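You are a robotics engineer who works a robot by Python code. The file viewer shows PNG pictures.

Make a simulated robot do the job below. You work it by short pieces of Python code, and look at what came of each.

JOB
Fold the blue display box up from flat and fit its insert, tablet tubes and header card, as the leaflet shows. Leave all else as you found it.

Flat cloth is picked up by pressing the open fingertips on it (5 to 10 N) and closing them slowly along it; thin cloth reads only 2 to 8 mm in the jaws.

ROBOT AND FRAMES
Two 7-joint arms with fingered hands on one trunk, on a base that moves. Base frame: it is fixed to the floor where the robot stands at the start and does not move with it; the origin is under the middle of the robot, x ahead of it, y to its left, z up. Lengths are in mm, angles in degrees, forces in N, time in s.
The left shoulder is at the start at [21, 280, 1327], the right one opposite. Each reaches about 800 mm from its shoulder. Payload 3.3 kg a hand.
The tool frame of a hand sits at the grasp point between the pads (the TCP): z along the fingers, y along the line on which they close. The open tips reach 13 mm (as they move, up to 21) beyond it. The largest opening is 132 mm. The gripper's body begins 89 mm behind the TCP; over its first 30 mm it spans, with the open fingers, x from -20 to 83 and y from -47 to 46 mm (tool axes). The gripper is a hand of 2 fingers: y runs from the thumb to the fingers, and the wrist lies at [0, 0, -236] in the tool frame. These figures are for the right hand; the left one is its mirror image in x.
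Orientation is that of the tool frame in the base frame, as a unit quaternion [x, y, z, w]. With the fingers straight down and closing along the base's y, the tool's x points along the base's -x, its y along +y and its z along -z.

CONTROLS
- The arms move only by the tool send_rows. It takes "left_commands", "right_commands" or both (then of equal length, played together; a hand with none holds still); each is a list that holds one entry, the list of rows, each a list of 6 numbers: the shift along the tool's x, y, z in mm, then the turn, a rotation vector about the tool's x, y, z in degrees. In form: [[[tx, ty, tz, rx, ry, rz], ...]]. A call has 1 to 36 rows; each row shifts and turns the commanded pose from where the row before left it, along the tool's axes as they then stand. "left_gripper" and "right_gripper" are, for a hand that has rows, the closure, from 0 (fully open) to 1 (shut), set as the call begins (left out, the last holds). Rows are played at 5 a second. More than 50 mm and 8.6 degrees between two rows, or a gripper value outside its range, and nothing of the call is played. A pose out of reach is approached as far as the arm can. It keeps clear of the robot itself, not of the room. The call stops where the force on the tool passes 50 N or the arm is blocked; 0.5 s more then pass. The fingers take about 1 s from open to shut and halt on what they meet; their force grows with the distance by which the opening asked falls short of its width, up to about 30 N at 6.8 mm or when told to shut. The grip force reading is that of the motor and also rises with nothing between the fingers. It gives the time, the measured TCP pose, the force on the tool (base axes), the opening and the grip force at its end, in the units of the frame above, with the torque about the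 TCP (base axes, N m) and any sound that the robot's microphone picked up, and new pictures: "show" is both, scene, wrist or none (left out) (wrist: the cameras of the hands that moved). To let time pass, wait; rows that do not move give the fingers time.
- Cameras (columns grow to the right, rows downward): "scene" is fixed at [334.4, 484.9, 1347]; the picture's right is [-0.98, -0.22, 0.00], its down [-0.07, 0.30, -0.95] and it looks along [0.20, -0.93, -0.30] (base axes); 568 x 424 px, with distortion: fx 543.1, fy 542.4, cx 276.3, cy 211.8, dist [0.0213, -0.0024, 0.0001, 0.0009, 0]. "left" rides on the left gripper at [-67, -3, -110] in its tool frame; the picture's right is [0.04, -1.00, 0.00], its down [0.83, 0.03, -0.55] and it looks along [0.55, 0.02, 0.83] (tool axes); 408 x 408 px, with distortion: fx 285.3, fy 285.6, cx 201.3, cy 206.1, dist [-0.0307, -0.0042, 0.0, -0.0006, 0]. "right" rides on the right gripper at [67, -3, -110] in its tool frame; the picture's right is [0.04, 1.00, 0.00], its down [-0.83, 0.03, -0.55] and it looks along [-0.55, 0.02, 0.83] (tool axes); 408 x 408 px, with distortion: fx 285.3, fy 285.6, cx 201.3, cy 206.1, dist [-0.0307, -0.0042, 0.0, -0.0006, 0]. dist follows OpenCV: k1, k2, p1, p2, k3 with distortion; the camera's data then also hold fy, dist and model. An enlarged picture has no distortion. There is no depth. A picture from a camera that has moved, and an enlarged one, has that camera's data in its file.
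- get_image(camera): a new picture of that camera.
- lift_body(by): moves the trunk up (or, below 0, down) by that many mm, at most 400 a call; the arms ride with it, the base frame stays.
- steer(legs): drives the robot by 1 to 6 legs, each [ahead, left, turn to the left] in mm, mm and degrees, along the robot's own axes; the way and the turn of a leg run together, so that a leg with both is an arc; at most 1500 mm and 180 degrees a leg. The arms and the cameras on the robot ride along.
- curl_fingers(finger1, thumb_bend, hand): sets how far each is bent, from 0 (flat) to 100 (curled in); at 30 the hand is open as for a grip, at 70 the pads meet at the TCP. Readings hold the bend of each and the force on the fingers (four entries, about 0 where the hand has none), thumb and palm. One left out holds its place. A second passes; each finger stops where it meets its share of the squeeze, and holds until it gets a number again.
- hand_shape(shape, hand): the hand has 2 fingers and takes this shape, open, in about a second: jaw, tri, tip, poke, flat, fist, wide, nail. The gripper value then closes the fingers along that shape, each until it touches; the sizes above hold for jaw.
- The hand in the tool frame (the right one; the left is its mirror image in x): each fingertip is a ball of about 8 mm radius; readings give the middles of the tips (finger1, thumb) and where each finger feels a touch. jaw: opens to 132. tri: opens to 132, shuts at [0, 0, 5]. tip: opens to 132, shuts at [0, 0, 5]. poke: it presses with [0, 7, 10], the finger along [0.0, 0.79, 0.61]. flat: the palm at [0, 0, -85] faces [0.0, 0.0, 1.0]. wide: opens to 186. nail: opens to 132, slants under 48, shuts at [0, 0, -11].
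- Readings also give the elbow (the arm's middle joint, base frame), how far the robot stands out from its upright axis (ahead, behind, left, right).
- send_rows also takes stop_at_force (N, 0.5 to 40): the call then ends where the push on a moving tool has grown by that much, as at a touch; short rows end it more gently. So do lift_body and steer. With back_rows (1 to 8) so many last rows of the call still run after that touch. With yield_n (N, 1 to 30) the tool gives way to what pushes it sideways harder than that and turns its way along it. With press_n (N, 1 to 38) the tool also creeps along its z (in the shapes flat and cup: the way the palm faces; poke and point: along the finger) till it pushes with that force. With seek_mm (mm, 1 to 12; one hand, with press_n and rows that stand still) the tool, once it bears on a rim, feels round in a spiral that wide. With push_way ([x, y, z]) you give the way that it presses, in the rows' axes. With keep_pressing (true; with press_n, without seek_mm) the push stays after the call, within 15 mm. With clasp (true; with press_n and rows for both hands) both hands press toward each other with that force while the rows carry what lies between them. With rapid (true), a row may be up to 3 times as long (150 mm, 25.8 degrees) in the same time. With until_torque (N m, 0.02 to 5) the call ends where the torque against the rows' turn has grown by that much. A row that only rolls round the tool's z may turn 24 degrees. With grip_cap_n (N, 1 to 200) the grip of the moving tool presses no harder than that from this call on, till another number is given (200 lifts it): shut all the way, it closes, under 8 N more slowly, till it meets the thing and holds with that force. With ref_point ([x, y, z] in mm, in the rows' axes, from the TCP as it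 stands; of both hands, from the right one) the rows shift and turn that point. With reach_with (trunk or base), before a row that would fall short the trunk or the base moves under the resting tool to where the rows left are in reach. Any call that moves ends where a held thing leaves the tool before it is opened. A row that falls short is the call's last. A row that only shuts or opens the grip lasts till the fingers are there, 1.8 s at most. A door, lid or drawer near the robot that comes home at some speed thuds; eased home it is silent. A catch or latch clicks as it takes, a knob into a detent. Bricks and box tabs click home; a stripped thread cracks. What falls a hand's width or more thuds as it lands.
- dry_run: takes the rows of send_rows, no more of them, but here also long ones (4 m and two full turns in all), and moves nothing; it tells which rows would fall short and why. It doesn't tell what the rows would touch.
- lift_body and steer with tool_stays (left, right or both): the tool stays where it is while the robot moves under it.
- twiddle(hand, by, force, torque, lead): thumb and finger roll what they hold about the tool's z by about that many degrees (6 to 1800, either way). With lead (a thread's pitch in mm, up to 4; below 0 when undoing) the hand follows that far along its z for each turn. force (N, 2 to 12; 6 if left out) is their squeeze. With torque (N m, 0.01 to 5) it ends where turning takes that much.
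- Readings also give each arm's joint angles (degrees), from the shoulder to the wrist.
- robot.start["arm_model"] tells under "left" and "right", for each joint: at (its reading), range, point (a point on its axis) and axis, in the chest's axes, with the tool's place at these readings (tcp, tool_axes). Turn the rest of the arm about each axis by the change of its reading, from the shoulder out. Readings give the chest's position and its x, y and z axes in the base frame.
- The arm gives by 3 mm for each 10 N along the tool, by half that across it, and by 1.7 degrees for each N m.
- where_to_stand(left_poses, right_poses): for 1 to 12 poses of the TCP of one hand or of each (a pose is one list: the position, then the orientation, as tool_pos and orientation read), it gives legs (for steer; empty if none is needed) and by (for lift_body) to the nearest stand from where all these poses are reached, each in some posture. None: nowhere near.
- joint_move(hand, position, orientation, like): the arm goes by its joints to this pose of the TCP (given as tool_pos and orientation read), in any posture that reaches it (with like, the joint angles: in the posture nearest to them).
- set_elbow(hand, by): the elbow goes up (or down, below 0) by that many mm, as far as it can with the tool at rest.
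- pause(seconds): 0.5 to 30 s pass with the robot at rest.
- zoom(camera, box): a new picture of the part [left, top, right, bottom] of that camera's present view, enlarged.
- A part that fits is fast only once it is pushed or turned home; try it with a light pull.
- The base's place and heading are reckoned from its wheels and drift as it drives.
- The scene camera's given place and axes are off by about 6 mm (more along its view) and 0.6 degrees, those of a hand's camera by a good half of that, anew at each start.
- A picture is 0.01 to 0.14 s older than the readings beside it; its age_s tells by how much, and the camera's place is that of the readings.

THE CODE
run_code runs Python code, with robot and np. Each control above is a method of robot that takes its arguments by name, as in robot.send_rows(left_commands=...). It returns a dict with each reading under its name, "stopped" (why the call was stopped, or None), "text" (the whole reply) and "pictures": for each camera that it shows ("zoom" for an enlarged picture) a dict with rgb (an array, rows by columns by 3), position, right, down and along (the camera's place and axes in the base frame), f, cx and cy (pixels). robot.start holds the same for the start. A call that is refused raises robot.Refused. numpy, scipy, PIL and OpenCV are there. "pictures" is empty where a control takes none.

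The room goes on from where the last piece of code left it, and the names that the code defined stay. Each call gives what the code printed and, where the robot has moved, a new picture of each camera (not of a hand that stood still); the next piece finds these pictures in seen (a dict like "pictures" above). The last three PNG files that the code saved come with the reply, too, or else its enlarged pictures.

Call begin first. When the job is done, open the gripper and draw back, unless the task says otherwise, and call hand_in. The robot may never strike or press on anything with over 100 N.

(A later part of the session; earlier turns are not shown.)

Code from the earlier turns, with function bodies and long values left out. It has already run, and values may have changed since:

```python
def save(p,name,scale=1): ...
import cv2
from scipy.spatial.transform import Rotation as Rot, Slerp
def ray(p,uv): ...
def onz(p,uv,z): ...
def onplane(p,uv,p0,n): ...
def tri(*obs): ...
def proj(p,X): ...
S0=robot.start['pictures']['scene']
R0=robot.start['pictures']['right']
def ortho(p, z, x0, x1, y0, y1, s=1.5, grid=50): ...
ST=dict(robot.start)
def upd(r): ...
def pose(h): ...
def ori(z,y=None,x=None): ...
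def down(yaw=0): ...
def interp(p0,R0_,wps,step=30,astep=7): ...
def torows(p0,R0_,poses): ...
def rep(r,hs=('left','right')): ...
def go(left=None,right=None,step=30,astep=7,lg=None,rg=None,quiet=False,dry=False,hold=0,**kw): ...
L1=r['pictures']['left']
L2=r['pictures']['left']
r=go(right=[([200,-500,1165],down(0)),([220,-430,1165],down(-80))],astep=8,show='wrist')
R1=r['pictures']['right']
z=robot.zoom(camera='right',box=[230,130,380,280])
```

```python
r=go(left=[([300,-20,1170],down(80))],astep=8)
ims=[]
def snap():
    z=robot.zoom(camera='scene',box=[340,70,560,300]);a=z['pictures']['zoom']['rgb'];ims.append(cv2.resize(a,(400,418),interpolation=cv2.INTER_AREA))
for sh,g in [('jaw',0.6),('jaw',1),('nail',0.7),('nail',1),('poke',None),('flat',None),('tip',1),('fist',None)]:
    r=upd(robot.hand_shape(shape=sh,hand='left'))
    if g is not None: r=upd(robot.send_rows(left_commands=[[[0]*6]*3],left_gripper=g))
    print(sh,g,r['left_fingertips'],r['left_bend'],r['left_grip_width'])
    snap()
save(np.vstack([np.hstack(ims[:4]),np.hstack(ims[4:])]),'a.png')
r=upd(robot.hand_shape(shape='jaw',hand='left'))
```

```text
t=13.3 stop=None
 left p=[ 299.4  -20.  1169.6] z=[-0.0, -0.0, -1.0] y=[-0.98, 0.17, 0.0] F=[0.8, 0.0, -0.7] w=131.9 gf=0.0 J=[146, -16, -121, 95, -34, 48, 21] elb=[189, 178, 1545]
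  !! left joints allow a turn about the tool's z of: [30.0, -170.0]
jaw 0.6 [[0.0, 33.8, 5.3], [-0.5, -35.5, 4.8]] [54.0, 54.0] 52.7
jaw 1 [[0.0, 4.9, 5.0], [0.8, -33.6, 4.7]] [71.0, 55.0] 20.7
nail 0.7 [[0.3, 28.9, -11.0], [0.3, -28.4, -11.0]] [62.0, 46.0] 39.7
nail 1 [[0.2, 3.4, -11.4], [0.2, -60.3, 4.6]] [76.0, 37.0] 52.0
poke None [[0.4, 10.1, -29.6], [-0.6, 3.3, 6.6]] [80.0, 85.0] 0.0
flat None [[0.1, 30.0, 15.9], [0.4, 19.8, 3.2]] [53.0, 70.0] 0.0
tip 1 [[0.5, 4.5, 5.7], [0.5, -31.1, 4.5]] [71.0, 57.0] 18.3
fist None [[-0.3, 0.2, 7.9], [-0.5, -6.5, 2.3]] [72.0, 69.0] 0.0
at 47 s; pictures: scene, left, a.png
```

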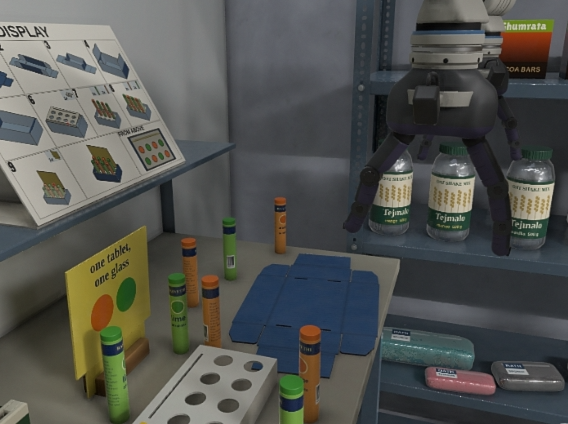

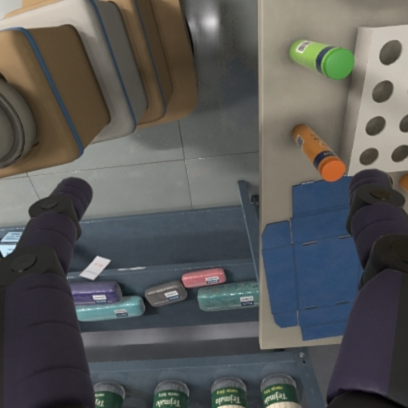

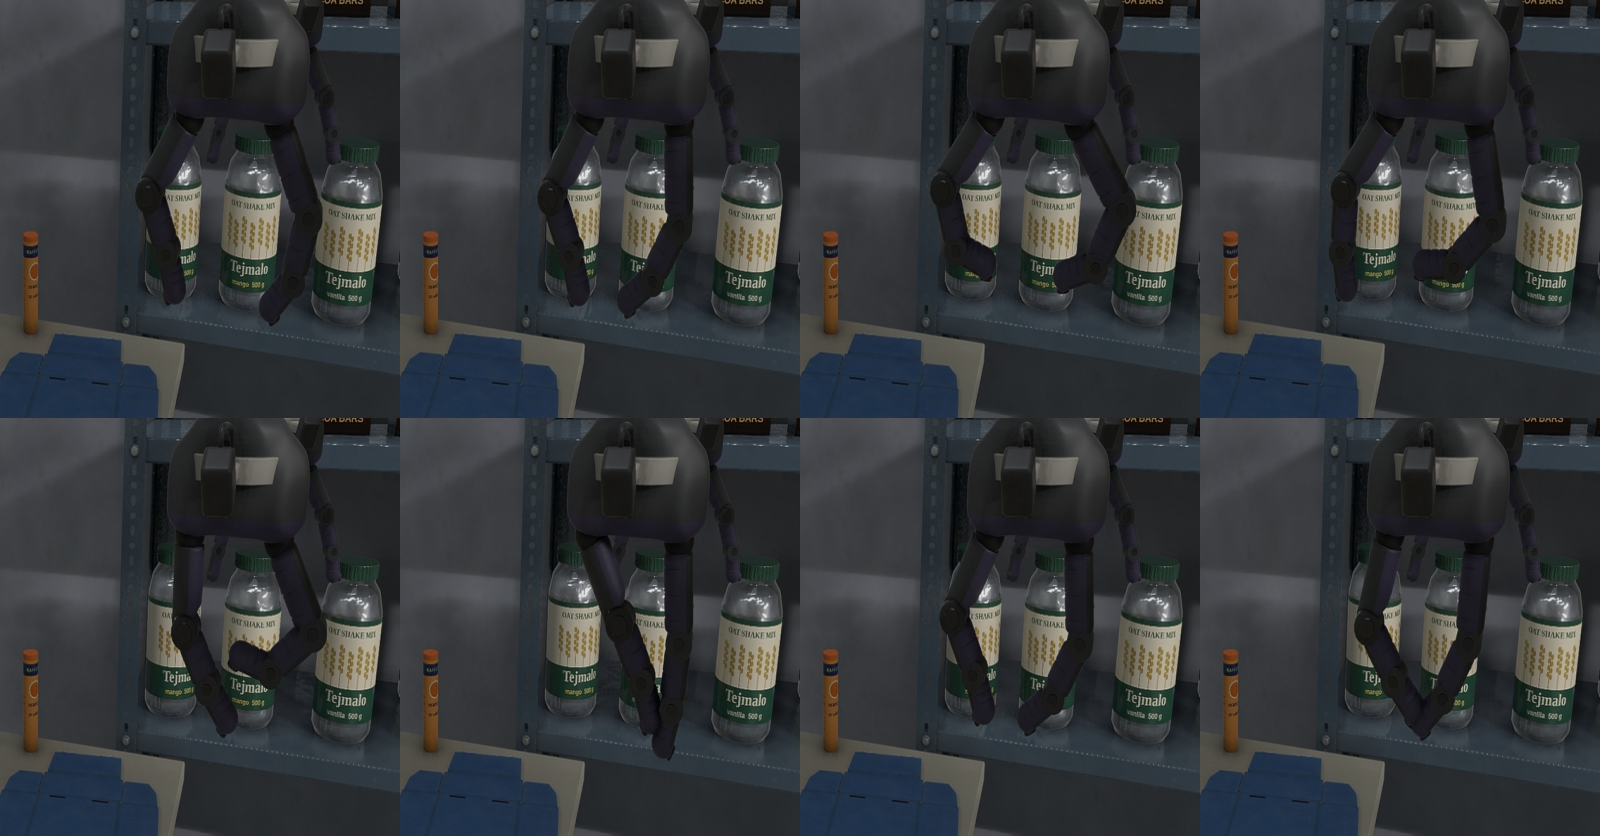

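```python
def grip(h,g,n=5,pr=True,**kw):
    r=upd(robot.send_rows(**{h+'_commands':[[[0]*6]*n],h+'_gripper':g},**kw))
    if pr: print(h,g,'t',r['t'],r[h+'_fingertips'],r[h+'_bend'],r[h+'_grip_width'],r[h+'_finger_force'],r[h+'_finger forces'],r['stopped'])
    return r
grip('left',0.6);r=grip('left',1,3);print(r['text']);grip('left',1,5);grip('left',1,5)
grip('left',0.0);grip('left',1,1);grip('left',0.6,1);grip('left',0.9,1);grip('left',0.97,1)
r=upd(robot.hand_shape(shape='nail',hand='left'));grip('left',0.7,6);grip('left',0.9,6)
z=robot.zoom(camera='scene',box=[385,190,480,260]);save(z['pictures']['zoom'],'a.png',1.5)
```

```text
left 0.6 t 49.9 [[-0.6, 34.1, 4.7], [0.4, -34.9, 5.7]] [54.0, 54.0] 53.3 0.1 [0.0, 0.0, 0.1, 0.0, 0.1, 0.1] None
left 1 t 52.6 [[0.6, 6.8, 4.7], [0.2, -2.4, 4.0]] [71.0, 70.0] 0.0 30.0 [0.0, 0.1, 0.0, 0.0, 0.0, 0.0] None
t: 52.6
left_tool_pos: [299.3, -20.0, 1169.7]
left_orientation: [-0.644, 0.765, -0.001, -0.001]
left_force: [-0.1, -0.1, 0.0]
left_mean force: [-0.12, -0.02, -0.31]
left_wrist_torque: [0.01, 0.0, 0.02]
left_grip_width: 0.0
left_finger_force: 30.0
left_shape: jaw
left_bend: [71.0, 70.0]
left_finger forces: [0.0, 0.1, 0.0, 0.0, 0.0, 0.0]
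left_fingertips: [[0.6, 6.8, 4.7], [0.2, -2.4, 4.0]]
left_joint angles: [145.5, -15.7, -120.8, 95.4, -33.8, 47.7, 21.6]
left_elbow: [189.3, 178.9, 1545.2]
right_tool_pos: [219.7, -429.8, 1164.4]
right_orientation: [0.643, 0.766, 0.0, 0.001]
right_force: [-0.7, 0.6, -0.2]
right_mean force: [0.03, 0.03, -0.08]
right_wrist_torque: [0.0, -0.02, 0.0]
right_grip_width: 131.8
right_finger_force: 0.1
right_shape: jaw
right_bend: [30.0, 30.0]
right_finger forces: [0.0, 0.0, 0.0, 0.1, 0.0, 0.1]
right_fingertips: [[0.2, 74.2, 5.3], [-0.1, -74.5, 5.1]]
right_joint angles: [8.6, 129.0, 2.6, 137.7, -66.0, 33.2, 133.0]
right_elbow: [22.0, -505.6, 1516.1]
left joints allow a turn about the tool's z of: [30.0, -170.0]
trunk travel left (down, up): [-608.0, 153.0]
robot x, y, heading: [2.2, 1.8, -0.0]
stands out: [351.0, 280.0, 341.0, 585.0]
chest position: [4.6, -3.0, 1325.9]
chest axes: [[1.0, 0.0, -0.0065], [0.0, 1.0, 0.0023], [0.0065, -0.0023, 1.0]]
left 1 t 53.7 [[0.6, 6.8, 4.7], [0.2, -2.4, 4.0]] [71.0, 70.0] 0.0 29.7 [0.0, 0.0, 0.0, 0.1, 0.0, 0.1] None
left 1 t 54.8 [[0.6, 6.8, 4.7], [0.2, -2.4, 4.0]] [71.0, 70.0] 0.0 29.7 [0.1, 0.0, 0.0, 0.1, 0.0, 0.0] None
left 0.0 t 56.8 [[0.6, 73.3, 5.3], [0.6, -74.8, 4.8]] [30.0, 30.0] 131.9 0.1 [0.1, 0.0, 0.0, 0.1, 0.0, 0.1] None
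left 1 t 62.1 [[0.8, 4.1, 4.6], [-0.9, -5.9, 4.5]] [71.0, 70.0] 0.0 29.8 [0.0, 0.1, 0.0, 0.0, 0.0, 0.0] None
left 0.6 t 63.2 [[0.4, 34.3, 4.7], [-0.2, -35.2, 3.8]] [54.0, 54.0] 52.5 0.1 [0.0, 0.0, 0.0, 0.0, 0.0, 0.1] None
left 0.9 t 64.5 [[-0.7, 6.7, 2.7], [0.0, -11.2, 3.1]] [71.0, 67.0] 11.6 0.1 [0.1, 0.1, 0.0, 0.1, 0.0, 0.0] None
left 0.97 t 65.4 [[-0.1, 7.7, 4.3], [0.7, -8.4, 3.5]] [71.0, 69.0] 4.4 0.1 [0.0, 0.1, 0.0, 0.0, 0.0, 0.0] None
left 0.7 t 69.6 [[-0.5, 28.3, -11.0], [-0.3, -28.7, -11.6]] [62.0, 45.0] 38.2 0.0 [0.0, 0.1, 0.0, 0.0, 0.1, 0.0] None
left 0.9 t 71.8 [[0.1, 14.4, -11.4], [0.2, -15.5, -11.0]] [72.0, 56.0] 12.1 0.0 [0.1, 0.1, 0.0, 0.1, 0.0, 0.0] None
at 72 s; pictures: scene, left, a.png
```

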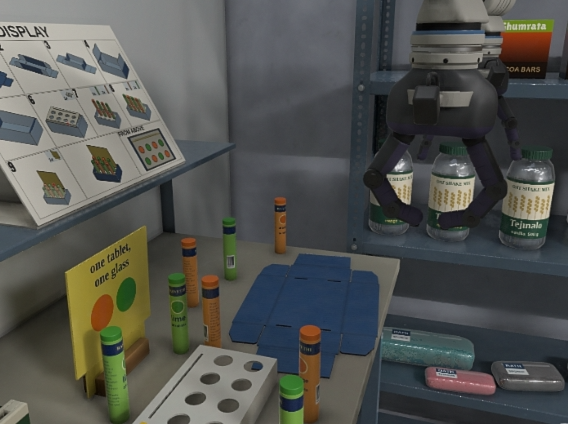

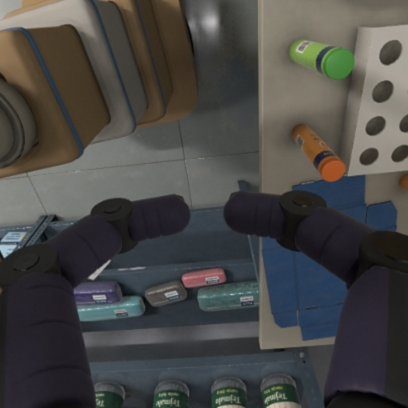

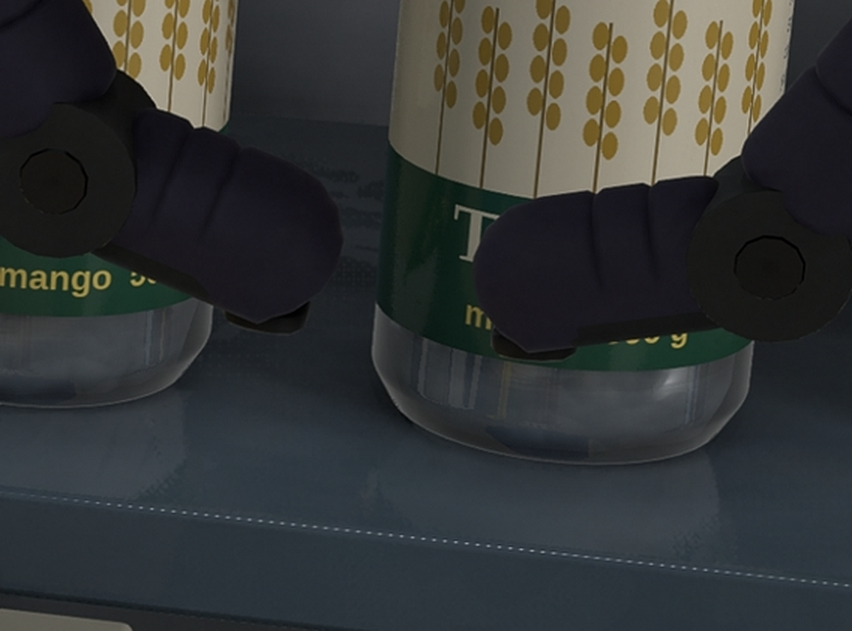

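```python
r=upd(robot.hand_shape(shape='jaw',hand='left'))
L0=robot.start['pictures']['left']
for a,b in [((250,194),(86,127)),((253,137),(136,111)),((255,99),(162,105)),((262,60),(190,103))]:
    print(tri((L0,a),(L1,b)))
AM=robot.start['arm_model']
def fk(h,q):
    m=AM[h];R=np.eye(3);t=np.zeros(3);pts=[];axs=[]
    for i in range(7):
        p=np.array(m['point'][i]);a=np.array(m['axis'][i]);a=a/np.linalg.norm(a)
        pts.append(R@p+t);axs.append(R@a)
        Ri=Rot.from_rotvec(a*np.radians(q[i]-m['at'][i])).as_matrix()
        t=R@(p-Ri@p)+t;R=R@Ri
    return R@np.array(m['tcp'])+t,R@np.array(m['tool_axes']).T,np.array(pts),np.array(axs)
def chest(): return np.array(ST['chest position']),np.array(ST['chest axes']).T
for h in('left','right'):
    c,C=chest();p,R,pts,_=fk(h,ST[h+'_joint angles']);print(c+C@p,ST[h+'_tool_pos'],c+C@pts[3],ST[h+'_elbow']);print(np.round(C@R,2),np.round(pose(h)[1].as_matrix(),2))
    p,R,pts,ax=fk(h,[0]*7);print(pts,np.round(ax,2),p)
```

```text
(array([ 92.7, -94.4, 867.9]), array([5.6, 5.6]))
(array([ 134.4, -120.5,  698. ]), array([8.5, 8.5]))
(array([ 161. , -160.7,  481.8]), array([5.1, 5.1]))
(array([ 227.2, -222.5,  220.3]), array([5.1, 5.1]))
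[ 297.8  -17.7 1170.7] [299.3, -20.0, 1169.7] [ 190.   178.9 1543.3] [189.3, 178.9, 1545.2]
[[-0.2 -1.   0. ]
 [-1.   0.2 -0. ]
 [ 0.  -0.  -1. ]] [[-0.2 -1.  -0. ]
 [-1.   0.2 -0. ]
 [ 0.  -0.  -1. ]]
[[  17.4  217.9    0.3]
 [  17.4  283.9    0.1]
 [  17.6  283.7  -87.3]
 [  46.2  283.1 -291. ]
 [  18.3  282.6 -489.2]
 [  18.4  282.5 -559.9]
 [  18.6  282.2 -614.9]] [[ 0. -1.  0.]
 [ 1.  0.  0.]
 [-0.  0.  1.]
 [-0. -1.  0.]
 [ 1. -0.  0.]
 [ 0. -1.  0.]
 [-0.  0.  1.]] [  18.9  281.7 -796.2]
[ 218.6 -426.1 1166.3] [219.7, -429.8, 1164.4] [  23.3 -505.  1513.3] [22.0, -505.6, 1516.1]
[[-0.2  1.   0. ]
 [ 1.   0.2 -0. ]
 [-0.   0.  -1. ]] [[-0.2  1.   0. ]
 [ 1.   0.2 -0. ]
 [-0.   0.  -1. ]]
[[  17.4 -210.4    1.5]
 [  17.4 -276.5    1.7]
 [  17.6 -276.8  -85.6]
 [  46.3 -277.3 -289.5]
 [  18.4 -277.9 -487.6]
 [  18.5 -278.  -558.3]
 [  18.7 -278.2 -613.3]] [[ 0. -1.  0.]
 [-1.  0. -0.]
 [ 0. -0. -1.]
 [-0. -1.  0.]
 [-1.  0. -0.]
 [-0. -1.  0.]
 [ 0. -0. -1.]] [  19.  -278.7 -794.8]
at 73 s; pictures: scene, left
```

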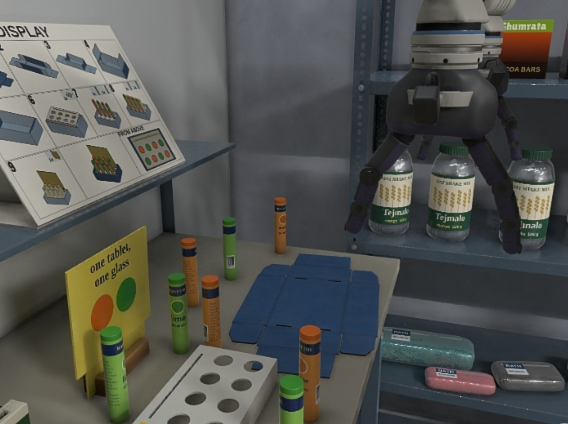

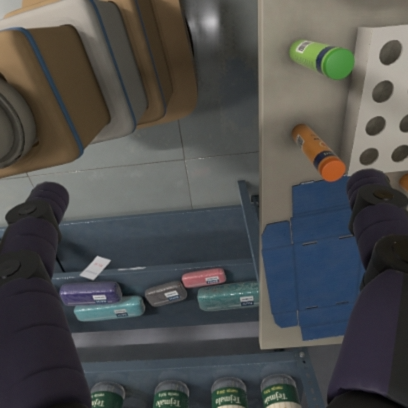

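```python
from scipy.optimize import least_squares
def ik(h,p,R,q0,c=None,C=None,it=60,margin=3):
    if c is None:c,C=chest()
    pl=C.T@(np.array(p,float)-c);Rl=C.T@R.as_matrix()
    rg=np.array(AM[h]['range']);q=np.array(q0,float)
    for _ in range(it):
        t,M,pts,ax=fk(h,q)
        e=np.r_[(pl-t)/200,Rot.from_matrix(Rl@M.T).as_rotvec()]
        if np.linalg.norm(e)<2e-3:return q,c+C@pts[3]
        J=np.vstack([np.cross(ax,t-pts).T/200,ax.T])
        dq=J.T@np.linalg.solve(J@J.T+1e-3*np.eye(6),e)
        dq*=min(1,0.5/np.abs(dq).max())
        q=q+np.degrees(dq)
        q[6]=(q[6]+180)%360-180
        q[:6]=np.clip(q[:6],rg[:6,0]+margin,rg[:6,1]-margin)
    return None,None
def iks(h,p,R,c=None,C=None,n=30):
    rg=np.array(AM[h]['range']);out=[];rs=np.random.RandomState(0)
    for _ in range(n):
        q0=rs.uniform([-20,0,-90,30,-60,-60,-100],[140,110,90,120,60,60,100])
        q,e=ik(h,p,R,q0,c,C)
        if q is not None: out.append((q,e))
    out.sort(key=lambda a:a[1][2]);return out
def showiks(h,p,R,c=None,C=None,k=5):
    o=iks(h,p,R,c,C);print(h,p,len(o))
    for i in sorted(set(np.linspace(0,len(o)-1,k).astype(int))) if o else []: print('   ',o[i][0].round(),o[i][1].round())
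for zc in (1325,1225):
  c=np.array([170,-270,zc]);C=Rot.from_euler('z',-15,degrees=True).as_matrix();print('chest',zc)
  showiks('right',[540,-490,870],down(90),c,C)
  showiks('right',[320,-490,860],down(90),c,C)
  showiks('right',[430,-600,870],down(0),c,C)
  showiks('left',[440,-390,870],ori([0,-.5,-.87],[1,0,0]),c,C)
```

```text
chest 1325
right [540, -490, 870] 15
    [  25.  -10.  -19.   74.   -1. -101. -172.] [ 273. -522. 1081.]
    [  27.   -9.  -28.   72.   28. -102.  167.] [ 279. -524. 1085.]
    [ 65.   3. -79.  52. -81. -24. -61.] [ 377. -600. 1210.]
    [ 66.   3. -81.  52. -80. -23. -60.] [ 378. -601. 1213.]
    [  74.    3. -102.   58.  -71.   -7.  -50.] [ 389. -602. 1243.]
right [320, -490, 860] 13
    [ -14.    8.  -28.  124.    0. -108. -166.] [  64. -555. 1039.]
    [  -5.   18.  -46.  124.   28. -109. -173.] [  91. -610. 1043.]
    [  64.   22. -105.  121.  -81.  -34.   -6.] [ 333. -688. 1197.]
    [  64.   22. -105.  121.  -81.  -34.   -6.] [ 333. -688. 1197.]
    [  64.   22. -105.  121.  -81.  -34.   -6.] [ 333. -688. 1197.]
right [430, -600, 870] 13
    [   6.   -5.    4.  104.  -16. -111.  -93.] [ 179. -533. 1041.]
    [ 62.  36. -84.  96. -81. -23.  42.] [ 294. -742. 1211.]
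    [ 62.  36. -84.  96. -81. -23.  42.] [ 294. -742. 1211.]
    [ 62.  36. -84.  96. -81. -23.  42.] [ 294. -742. 1211.]
    [  80.   33. -114.  100.  -62.  -12.   50.] [ 324. -739. 1273.]
left [440, -390, 870] 13
    [  8. -11. -23.  91. -67. -72. 107.] [ 305.  -80. 1047.]
    [ -2. -19. -16.  95. -45. -80.  74.] [ 250. -104. 1052.]
    [ 38.   9. -70.  93. -59. -44. 152.] [ 448.  -30. 1103.]
    [  65.    8. -107.   96.  -38.  -29.  176.] [ 516.  -55. 1194.]
    [  89.  -11. -144.   98.   -9.  -21. -156.] [ 515. -142. 1299.]
chest 1225
right [540, -490, 870] 6
    [ 87.   7. -98.  73. -81.  -0. -39.] [ 395. -625. 1208.]
    [ 87.   7. -98.  73. -81.  -0. -39.] [ 395. -625. 1208.]
    [ 87.   7. -98.  73. -81.  -0. -39.] [ 395. -625. 1208.]
    [ 87.   7. -98.  73. -81.  -0. -39.] [ 395. -625. 1208.]
    [ 87.   7. -98.  73. -81.  -0. -39.] [ 395. -625. 1208.]
right [320, -490, 860] 5
    [  86.   18. -106.  140.  -81.  -15.   16.] [ 373. -678. 1202.]
    [  86.   18. -106.  140.  -81.  -15.   16.] [ 373. -678. 1202.]
    [  86.   18. -106.  140.  -81.  -15.   16.] [ 373. -678. 1202.]
    [  86.   18. -106.  140.  -81.  -15.   16.] [ 373. -678. 1202.]
    [  86.   18. -106.  140.  -81.  -15.   16.] [ 373. -678. 1202.]
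right [430, -600, 870] 8
    [ 87.  38. -99. 112. -81.  -6.  58.] [ 312. -757. 1210.]
    [ 87.  38. -99. 112. -81.  -6.  58.] [ 312. -757. 1210.]
    [ 87.  38. -99. 112. -81.  -6.  58.] [ 312. -757. 1210.]
    [ 87.  38. -99. 112. -81.  -6.  58.] [ 312. -757. 1210.]
    [ 115.   23. -144.  116.  -42.    4.   68.] [ 338. -705. 1322.]
left [440, -390, 870] 13
    [   6.  -15.  -45.  111.   40. -103.   23.] [ 285. -106.  953.]
    [   1.  -20.  -36.  112.   17. -102.   34.] [ 256. -117.  957.]
    [  55.    6.  -70.  106.  -81.  -37. -174.] [ 498.  -58. 1065.]
    [  78.    8.  -98.  110.  -55.  -26. -164.] [ 538.  -62. 1159.]
    [ 113.  -15. -144.  112.   -4.  -17. -140.] [ 489. -159. 1315.]
at 73 s; pictures: none, as the robot has not moved
```

```python
r=upd(robot.lift_body(by=45));rep(r)
def jm(h,p,R,like=None):
    kw={} if like is None else {'like':[float(a) for a in like]}
    r=upd(robot.joint_move(hand=h,position=[float(a) for a in p],orientation=[float(a) for a in R.as_quat()],**kw));rep(r,[h]);return r
Rr=ori([0.8,0,-0.6],[0,1,0])
showiks('right',[430,-330,1130],Rr)
Rl=ori([0.8,0,-0.6],[0,-1,0])
showiks('left',[430,200,1130],Rl)
```

```text
t=73.9 stop=None
 left p=[ 299.1  -21.6 1215.8] z=[-0.0, -0.0, -1.0] y=[-0.99, 0.17, -0.0] F=[0.5, -0.4, 0.0] w=132.3 gf=0.1 J=[132, -12, -104, 91, -64, 40, 8] elb=[230, 194, 1550]
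 right p=[ 220.8 -428.5 1209.7] z=[0.0, -0.0, -1.0] y=[0.98, 0.17, 0.0] F=[0.6, 0.5, 0.2] w=131.8 gf=0.1 J=[8, 127, 5, 138, -69, 33, 133] elb=[24, -510, 1553]
right [430, -330, 1130] 28
    [   6.  -11.   11.  140.   26.  -92. -132.] [  78. -229. 1089.]
    [ 41.  62. -38. 141. -81. -57.  53.] [ 139. -528. 1269.]
    [ 42.  62. -40. 141. -80. -57.  53.] [ 140. -529. 1273.]
    [ 87.  70. -99. 140. -52. -57.  51.] [ 148. -544. 1361.]
    [119.  -3. 144. 140.  72. -57.  39.] [ 288. -282. 1493.]
left [430, 200, 1130] 21
    [  8.  -1.  -6. 138. -54. -96. -33.] [  92.  272. 1087.]
    [  9. -20.  12. 138. -79. -96. -33.] [  94.  186. 1103.]
    [ 20.  28. -38. 138. -11. -96. -33.] [ 135.  403. 1130.]
    [ 46.  42. -75. 138.  22. -96. -33.] [ 195.  456. 1212.]
    [ 117.   -2. -137.  138.  -81.  -52.  147.] [ 292.  253. 1482.]
at 74 s; pictures: scene, right, left
```

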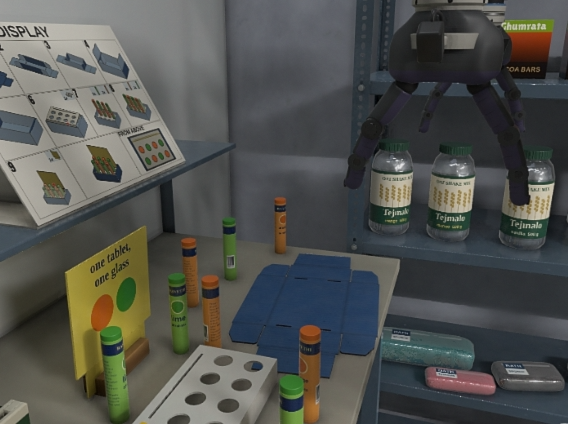

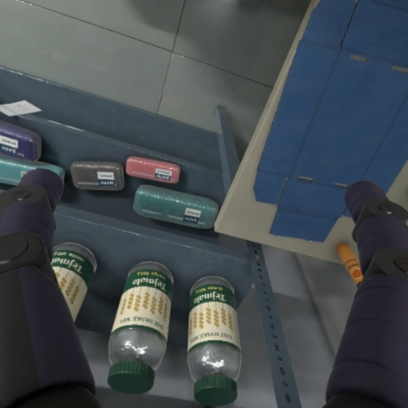

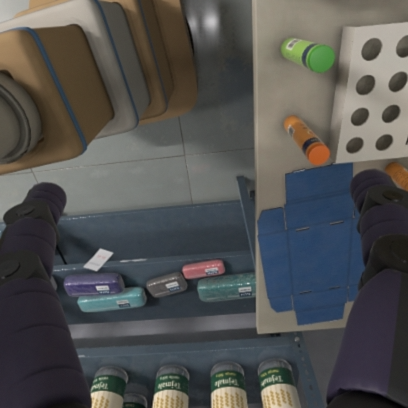

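```python
Rr=ori([0.8,0,-0.6],[0,-1,0])
o=iks('right',[480,-320,1130],Rr);print(o[0],o[3])
jm('right',[480,-320,1130],Rr,[10,10,-10,125,0,-85,85])
```

```text
(array([ 12.6,  -0.1,  -1.9, 129.3,  43.4, -88.1,  48. ]), array([ 112.6, -278.3, 1093. ])) (array([ 12.3, -12. ,  12.4, 129.8,  14.4, -87.4,  58.4]), array([ 109.7, -225.4, 1097.4]))
Traceback (most recent call last):
  File "code14", line 3, in <module>
    jm('right',[480,-320,1130],Rr,[10,10,-10,125,0,-85,85])
    ~~^^^^^^^^^^^^^^^^^^^^^^^^^^^^^^^^^^^^^^^^^^^^^^^^^^^^^
  File "code13", line 4, in jm
    r=upd(robot.joint_move(hand=h,position=[float(a) for a in p],orientation=[float(a) for a in R.as_quat()],**kw));rep(r,[h]);return r
          ~~~~~~~~~~~~~~~~^^^^^^^^^^^^^^^^^^^^^^^^^^^^^^^^^^^^^^^^^^^^^^^^^^^^^^^^^^^^^^^^^^^^^^^^^^^^^^^^^^^^^^^^
Refused: it found no way there; nothing moved
at 74 s; pictures: scene
```

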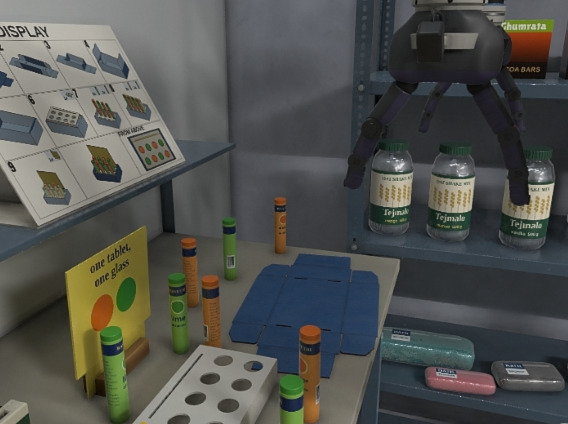

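```python
w=[([330,-400,1180],down(-40)),([560,-330,1160],ori([0.85,0,-0.53],[0,1,0]))]
go(right=w,dry=True)
r=go(right=w)
r=upd(robot.set_elbow(hand='right',by=-400));rep(r,['right'])
```

```text
every row is in reach
right fingertips at the last pose, as now bent (base frame): [[563.0, -255.0, 1158.0], [563.0, -403.0, 1158.0]]
t=77.6 stop=None
 right p=[ 559.1 -329.7 1159.7] z=[0.85, -0.0, -0.53] y=[0.0, 1.0, -0.0] F=[-0.5, -0.7, -0.9] w=131.8 gf=0.0 J=[-58, 135, 34, 115, -19, -43, 51] elb=[218, -473, 1466]
  !! right joints allow a turn about the tool's z of: [120.0, -230.0]
t=78.6 stop=None
 right p=[ 559.6 -329.7 1159.7] z=[0.85, -0.0, -0.53] y=[0.0, 1.0, -0.0] F=[-0.9, 0.1, 0.6] w=131.8 gf=0.1 J=[-64, 130, 44, 115, -24, -44, 46] elb=[213, -489, 1442]
  !! right hand out of reach, approached as far as the arm can: row 1
at 79 s; pictures: scene, right
```

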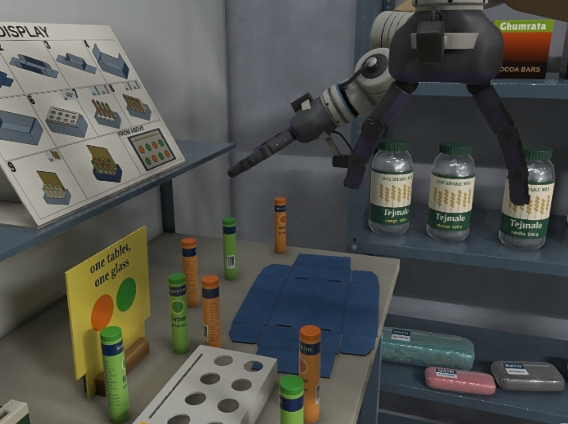

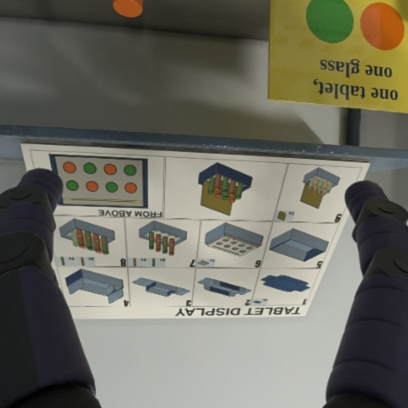

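```python
for i,b in enumerate([[170,145,370,325],[20,135,210,325]]):
    z=robot.zoom(camera='right',box=b); save(z['pictures']['zoom']['rgb'][::-1,::-1].copy(),f'a{i}.png',2.2)
p,R=pose('right')
showiks('right',[540,-330,1160],R,k=9)
```

```text
right [540, -330, 1160] 29
    [  27.  -14.   11.  118.   48.  -82. -155.] [ 176. -215. 1131.]
    [ 33. -10.  40. 115. -81. -81. -49.] [ 196. -244. 1138.]
    [ 29.  22.   8. 115. -81. -67.  -6.] [ 176. -391. 1148.]
    [ 29.  25.   5. 115. -79. -66.  -4.] [ 174. -403. 1154.]
    [ 32.  39. -11. 116. -69. -60.   6.] [ 168. -457. 1191.]
    [ 35.  44. -18. 116. -66. -58.  10.] [ 167. -474. 1208.]
    [ 70.  62. -73. 118. -45. -50.  28.] [ 178. -522. 1323.]
    [121. -20. 142. 118.  40. -49.  93.] [ 274. -196. 1496.]
    [122. -19. 144. 118.  39. -49.  92.] [ 273. -201. 1500.]
at 79 s; pictures: a0.png, a1.png
```

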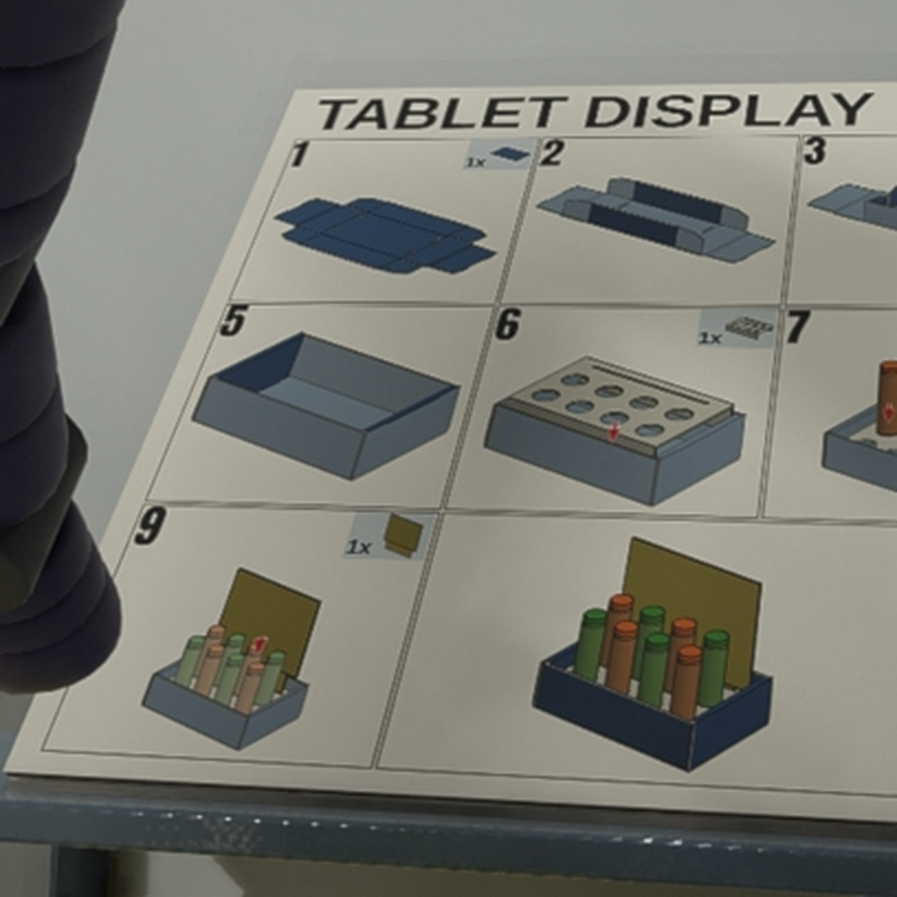

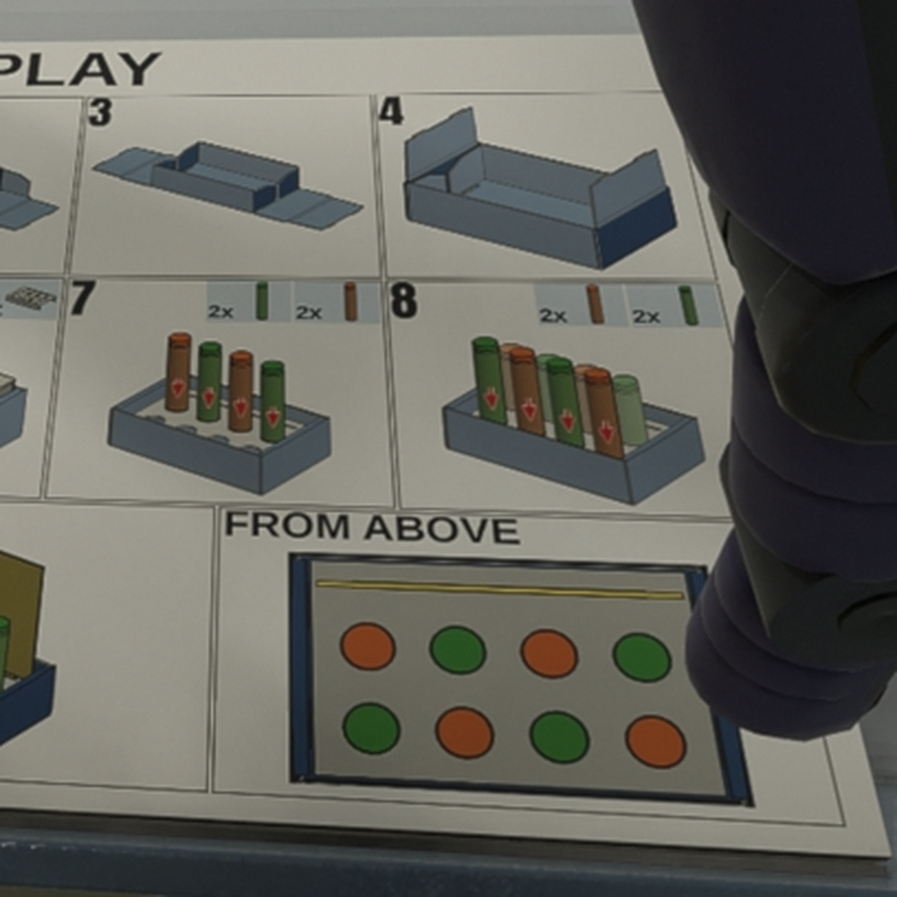

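```python
R=pose('right')[1]
r=go(right=[([500,-330,1180],R)])
q,e=ik('right',[500,-330,1180],R,[35,44,-18,116,-66,-58,10]);print(q,e)
q0=np.array(ST['right_joint angles']);c,C=chest()
for s in np.linspace(0,1,6):
    p,M,pts,_=fk('right',q0+(q-q0)*s);print(c+C@p,c+C@pts[3])
jm('right',[500,-330,1180],R,q)
```

```text
t=80.3 stop=None
 right p=[ 498.9 -328.  1180.7] z=[0.85, 0.0, -0.53] y=[-0.0, 1.0, 0.0] F=[0.0, 0.6, 0.3] w=131.8 gf=0.0 J=[-52, 128, 35, 131, -30, -50, 55] elb=[180, -500, 1469]
  !! right joints allow a turn about the tool's z of: [120.0, -230.0]
[ 43.7  52.3 -27.1 127.7 -81.  -54.9  37.7] [ 169.9 -501.9 1252.6]
[ 496.6 -325.  1184.1] [ 185.7 -500.3 1471.6]
[ 478.9 -462.7 1222.1] [ 109.6 -544.1 1459.9]
[ 443.6 -530.2 1211.4] [  59.2 -567.3 1406.7]
[ 435.5 -519.4 1174.9] [  54.  -567.7 1335.1]
[ 462.7 -443.6 1155.6] [  96.2 -545.3 1275.1]
[ 500.1 -329.8 1180.2] [ 169.9 -501.9 1252.6]
t=83.4 stop=None
 right p=[ 499.9 -331.1 1180. ] z=[0.85, -0.0, -0.53] y=[0.0, 1.0, 0.0] F=[0.5, 0.4, -1.3] w=131.8 gf=0.1 J=[52, 57, -39, 129, -77, -54, 42] elb=[172, -514, 1282]
at 83 s; pictures: scene, right
```

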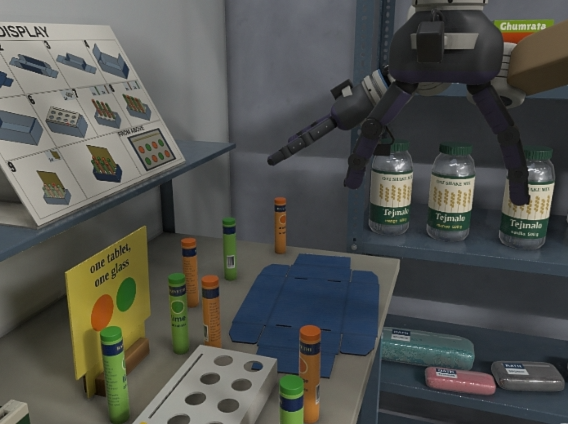

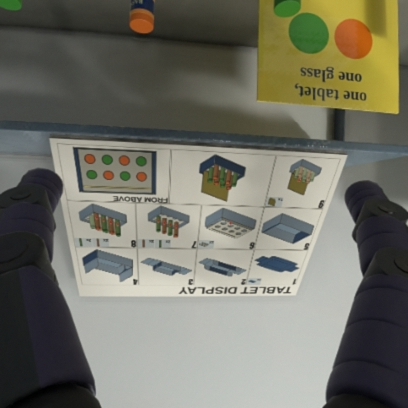

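```python
r=go(right=[([560,-330,1130],ori([0.9,0,-0.43],[0,1,0]))])
r=upd(robot.set_elbow(hand='right',by=-400));rep(r,['right'])
r=go(right=[([480,-400,1030],ori([0.7,0,-0.7],[0,1,0]))])
r=go(right=[([400,-400,960],ori([0.4,0,-0.9],[0.9,0,0.4]))])
```

```text
t=84.5 stop=None
 right p=[ 560.9 -330.4 1130.9] z=[0.9, 0.0, -0.43] y=[-0.0, 1.0, -0.0] F=[-0.1, -0.5, 0.5] w=131.8 gf=0.0 J=[33, 54, -43, 114, -15, -54, -14] elb=[141, -502, 1227]
  !! right joints allow a turn about the tool's z of: [220.0, -180.0]
t=86.1 stop=None
 right p=[ 560.8 -329.6 1130.6] z=[0.9, 0.0, -0.43] y=[-0.0, 1.0, 0.0] F=[-0.6, 0.8, -0.4] w=131.8 gf=0.2 J=[14, 12, 7, 113, -27, -59, -62] elb=[111, -344, 1104]
  !! right hand out of reach, approached as far as the arm can: row 1
t=87.7 stop=None
 right p=[ 478.8 -400.2 1028. ] z=[0.71, -0.0, -0.71] y=[0.0, 1.0, -0.01] F=[-0.7, 0.0, 0.4] w=131.8 gf=0.0 J=[11, 16, 26, 108, -74, -62, -33] elb=[100, -373, 1104]
  !! right joints allow a turn about the tool's z of: [120.0, -170.0]
t=90.9 stop=None
 right p=[ 400.3 -398.   960.8] z=[0.4, 0.0, -0.92] y=[0.92, -0.0, 0.4] F=[0.7, -0.6, 0.4] w=131.8 gf=0.0 J=[18, 51, -17, 106, -79, -43, 106] elb=[104, -503, 1201]
  !! right joints allow a turn about the tool's z of: [70.0, -290.0]
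at 91 s; pictures: scene, right
```

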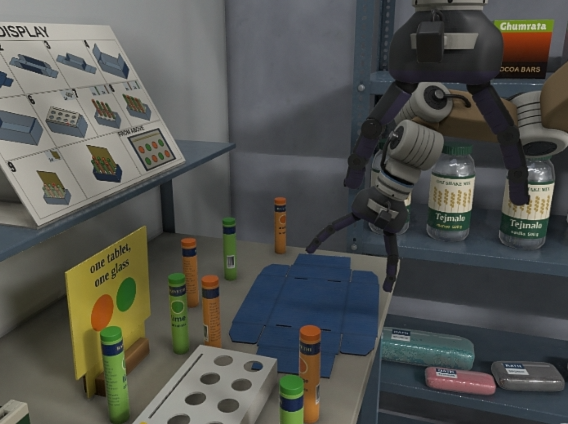

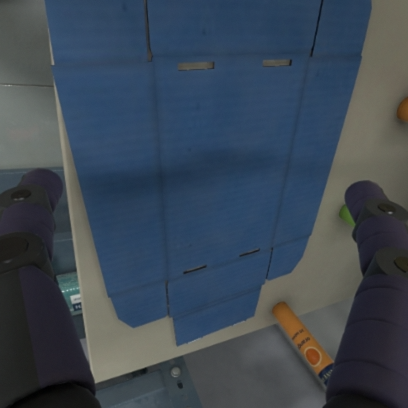

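```python
Rb=pose('right')[1]
save(seen['right'],'prev.png');RB=seen['right']
r=go(right=[([400,-330,1060],Rb),([430,-170,1110],ori([0.6,0.2,-0.77],[0.7,0.7,0.5]))],left=[([330,160,1170],down(80))])
print(r['stands out'])
```

```text
t=94.4 stop=None
 left p=[ 330.3  160.2 1169.1] z=[-0.0, -0.0, -1.0] y=[-0.99, 0.17, 0.0] F=[-0.1, 0.8, -0.2] w=132.3 gf=0.0 J=[127, 19, -114, 117, -64, 26, -3] elb=[254, 347, 1533]
 right p=[ 427.7 -171.3 1109.3] z=[0.6, 0.2, -0.77] y=[0.54, 0.6, 0.58] F=[-0.1, -0.1, 0.6] w=131.8 gf=0.1 J=[95, 36, -99, 131, -71, -39, 138] elb=[271, -430, 1389]
  !! left joints allow a turn about the tool's z of: [170.0, -180.0] | right joints allow a turn about the tool's z of: [30.0, -310.0]
[486.0, 280.0, 411.0, 494.0]
at 94 s; pictures: scene, right, left, prev.png
```

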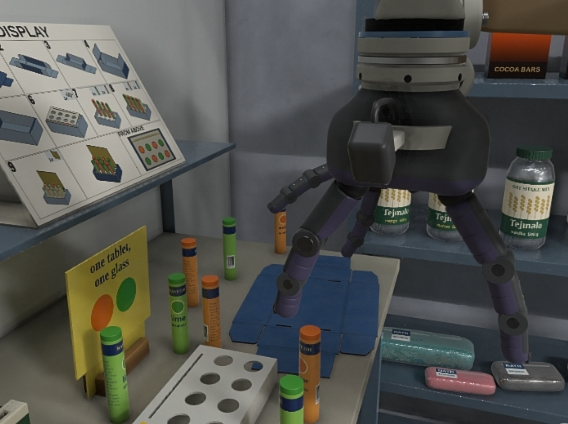

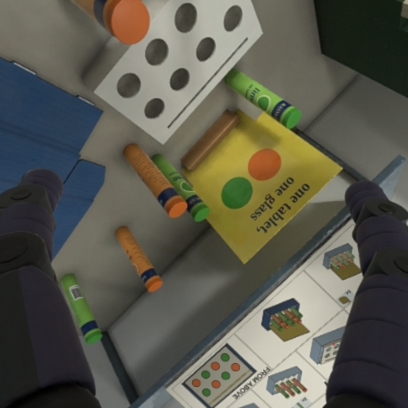

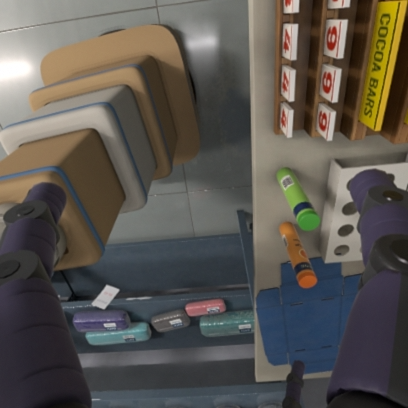

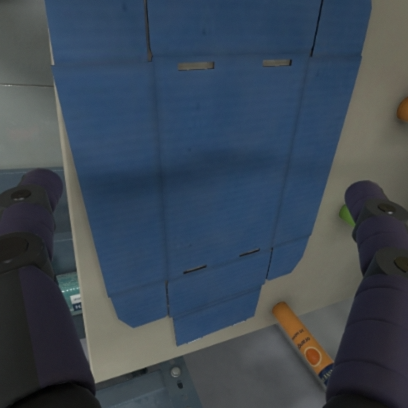

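```python
r=upd(robot.steer(legs=[[150,-140,0],[0,0,-28]]));rep(r);print(r['robot x, y, heading'],r['chest position'],r['stands out'])
S1=r['pictures']['scene'];print({k:v for k,v in S1.items() if k!='rgb'})
```

```text
t=97.8 stop=None
 left p=[ 521.6 -164.1 1167.5] z=[-0.0, -0.0, -1.0] y=[-0.79, 0.62, -0.0] F=[0.0, 0.3, -0.1] w=132.3 gf=0.0 J=[127, 19, -114, 117, -64, 26, -3] elb=[539, 41, 1534]
 right p=[ 453.4 -500.8 1111. ] z=[0.63, -0.11, -0.77] y=[0.77, 0.28, 0.58] F=[0.0, 0.2, 0.7] w=131.8 gf=0.0 J=[95, 36, -99, 131, -71, -39, 138] elb=[188, -654, 1390]
[157.1, -146.5, -28.3] [159.9, -149.4, 1370.8] [487.0, 302.0, 412.0, 492.0]
{'position': array([ 334.4,  484.9, 1347. ]), 'right': array([-1. , -0.2,  0. ]), 'down': array([-0.1,  0.3, -1. ]), 'along': array([ 0.2, -0.9, -0.3]), 'f': 543.1, 'cx': 276.3, 'cy': 211.8, 'fy': 542.4, 'dist': array([ 0., -0.,  0.,  0.,  0.]), 'model': 'radial', 'age_s': 0.021}
at 98 s; pictures: scene, right, left
```

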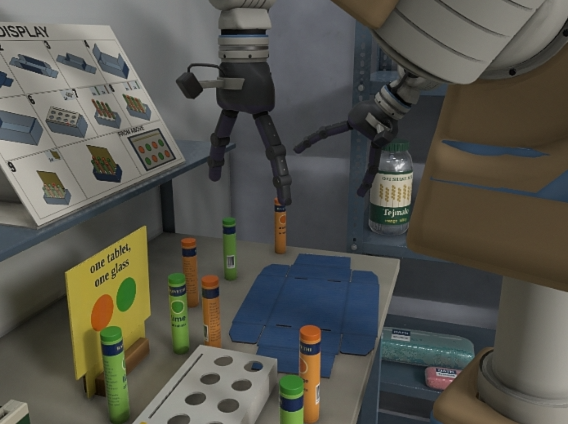

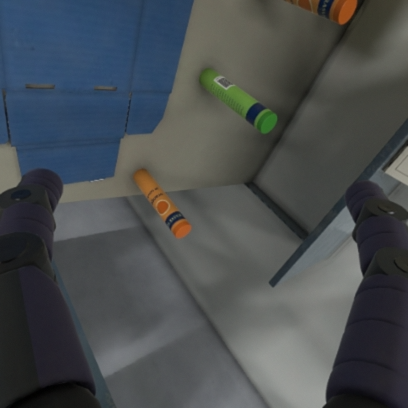

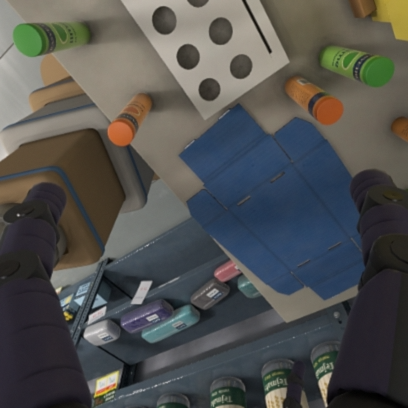

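```python
r=upd(robot.lift_body(by=-50));rep(r)
def shot(h):
    r=upd(robot.get_image(camera=h));p=r['pictures'][h];p['tcp']=np.array(ST[h+'_tool_pos']);p['R']=pose(h)[1];p['h']=h;return p
r=robot.get_image(camera='left');print(r.keys())
CL=[]
for yaw,pos in [(50,(580,-60,1060)),(100,(530,-30,1050)),(150,(490,-90,1050)),(200,(480,-150,1050))]:
    r=go(left=[(pos,down(yaw))],hold=1)
    CL.append(shot('left'))
save(np.vstack([np.hstack([p['rgb'] for p in CL[:2]]),np.hstack([p['rgb'] for p in CL[2:]])]),'a.png',1.3)
```

```text
t=99.0 stop=None
 left p=[ 521.8 -162.4 1119.8] z=[-0.0, -0.0, -1.0] y=[-0.79, 0.62, -0.0] F=[-1.6, -0.7, -0.2] w=132.3 gf=0.0 J=[114, 22, -95, 115, -83, 21, -6] elb=[572, 39, 1431]
 right p=[ 453.5 -499.8 1060.3] z=[0.63, -0.11, -0.77] y=[0.76, 0.28, 0.58] F=[-0.4, 0.0, -0.3] w=131.8 gf=0.1 J=[83, 36, -82, 130, -84, -41, 137] elb=[189, -654, 1294]
dict_keys(['stopped', 'text', 'taken', 'pictures'])
t=100.9 stop=None
 left p=[ 578.2  -59.9 1057.6] z=[-0.0, 0.0, -1.0] y=[-0.77, 0.64, 0.0] F=[-0.1, 0.7, -0.4] w=132.3 gf=0.1 J=[120, 40, -120, 123, -70, 13, -22] elb=[577, 137, 1426]
  !! left joints allow a turn about the tool's z of: [150.0, -190.0]
t=103.0 stop=None
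 left p=[ 532.4  -33.2 1049.9] z=[0.0, -0.0, -1.0] y=[-0.99, -0.17, -0.0] F=[0.6, -0.3, 0.0] w=132.3 gf=0.0 J=[119, 44, -118, 138, -71, 8, 39] elb=[573, 155, 1421]
  !! left joints allow a turn about the tool's z of: [210.0, -130.0]
t=105.6 stop=None
 left p=[ 487.2  -86.3 1049.2] z=[0.0, 0.01, -1.0] y=[-0.5, -0.87, -0.01] F=[-0.2, 0.3, -0.2] w=132.3 gf=0.1 J=[116, 29, -112, 138, -68, 8, 105] elb=[581, 80, 1429]
  !! left joints allow a turn about the tool's z of: [270.0, -60.0]
t=107.9 stop=None
 left p=[ 481.1 -151.7 1050. ] z=[0.0, -0.0, -1.0] y=[0.34, -0.94, 0.0] F=[0.6, -0.6, -0.7] w=132.3 gf=0.1 J=[114, 18, -109, 127, -67, 11, 156] elb=[571, 20, 1426]
  !! left joints allow a turn about the tool's z of: [330.0, -10.0]
at 108 s; pictures: scene, right, left, a.png
```

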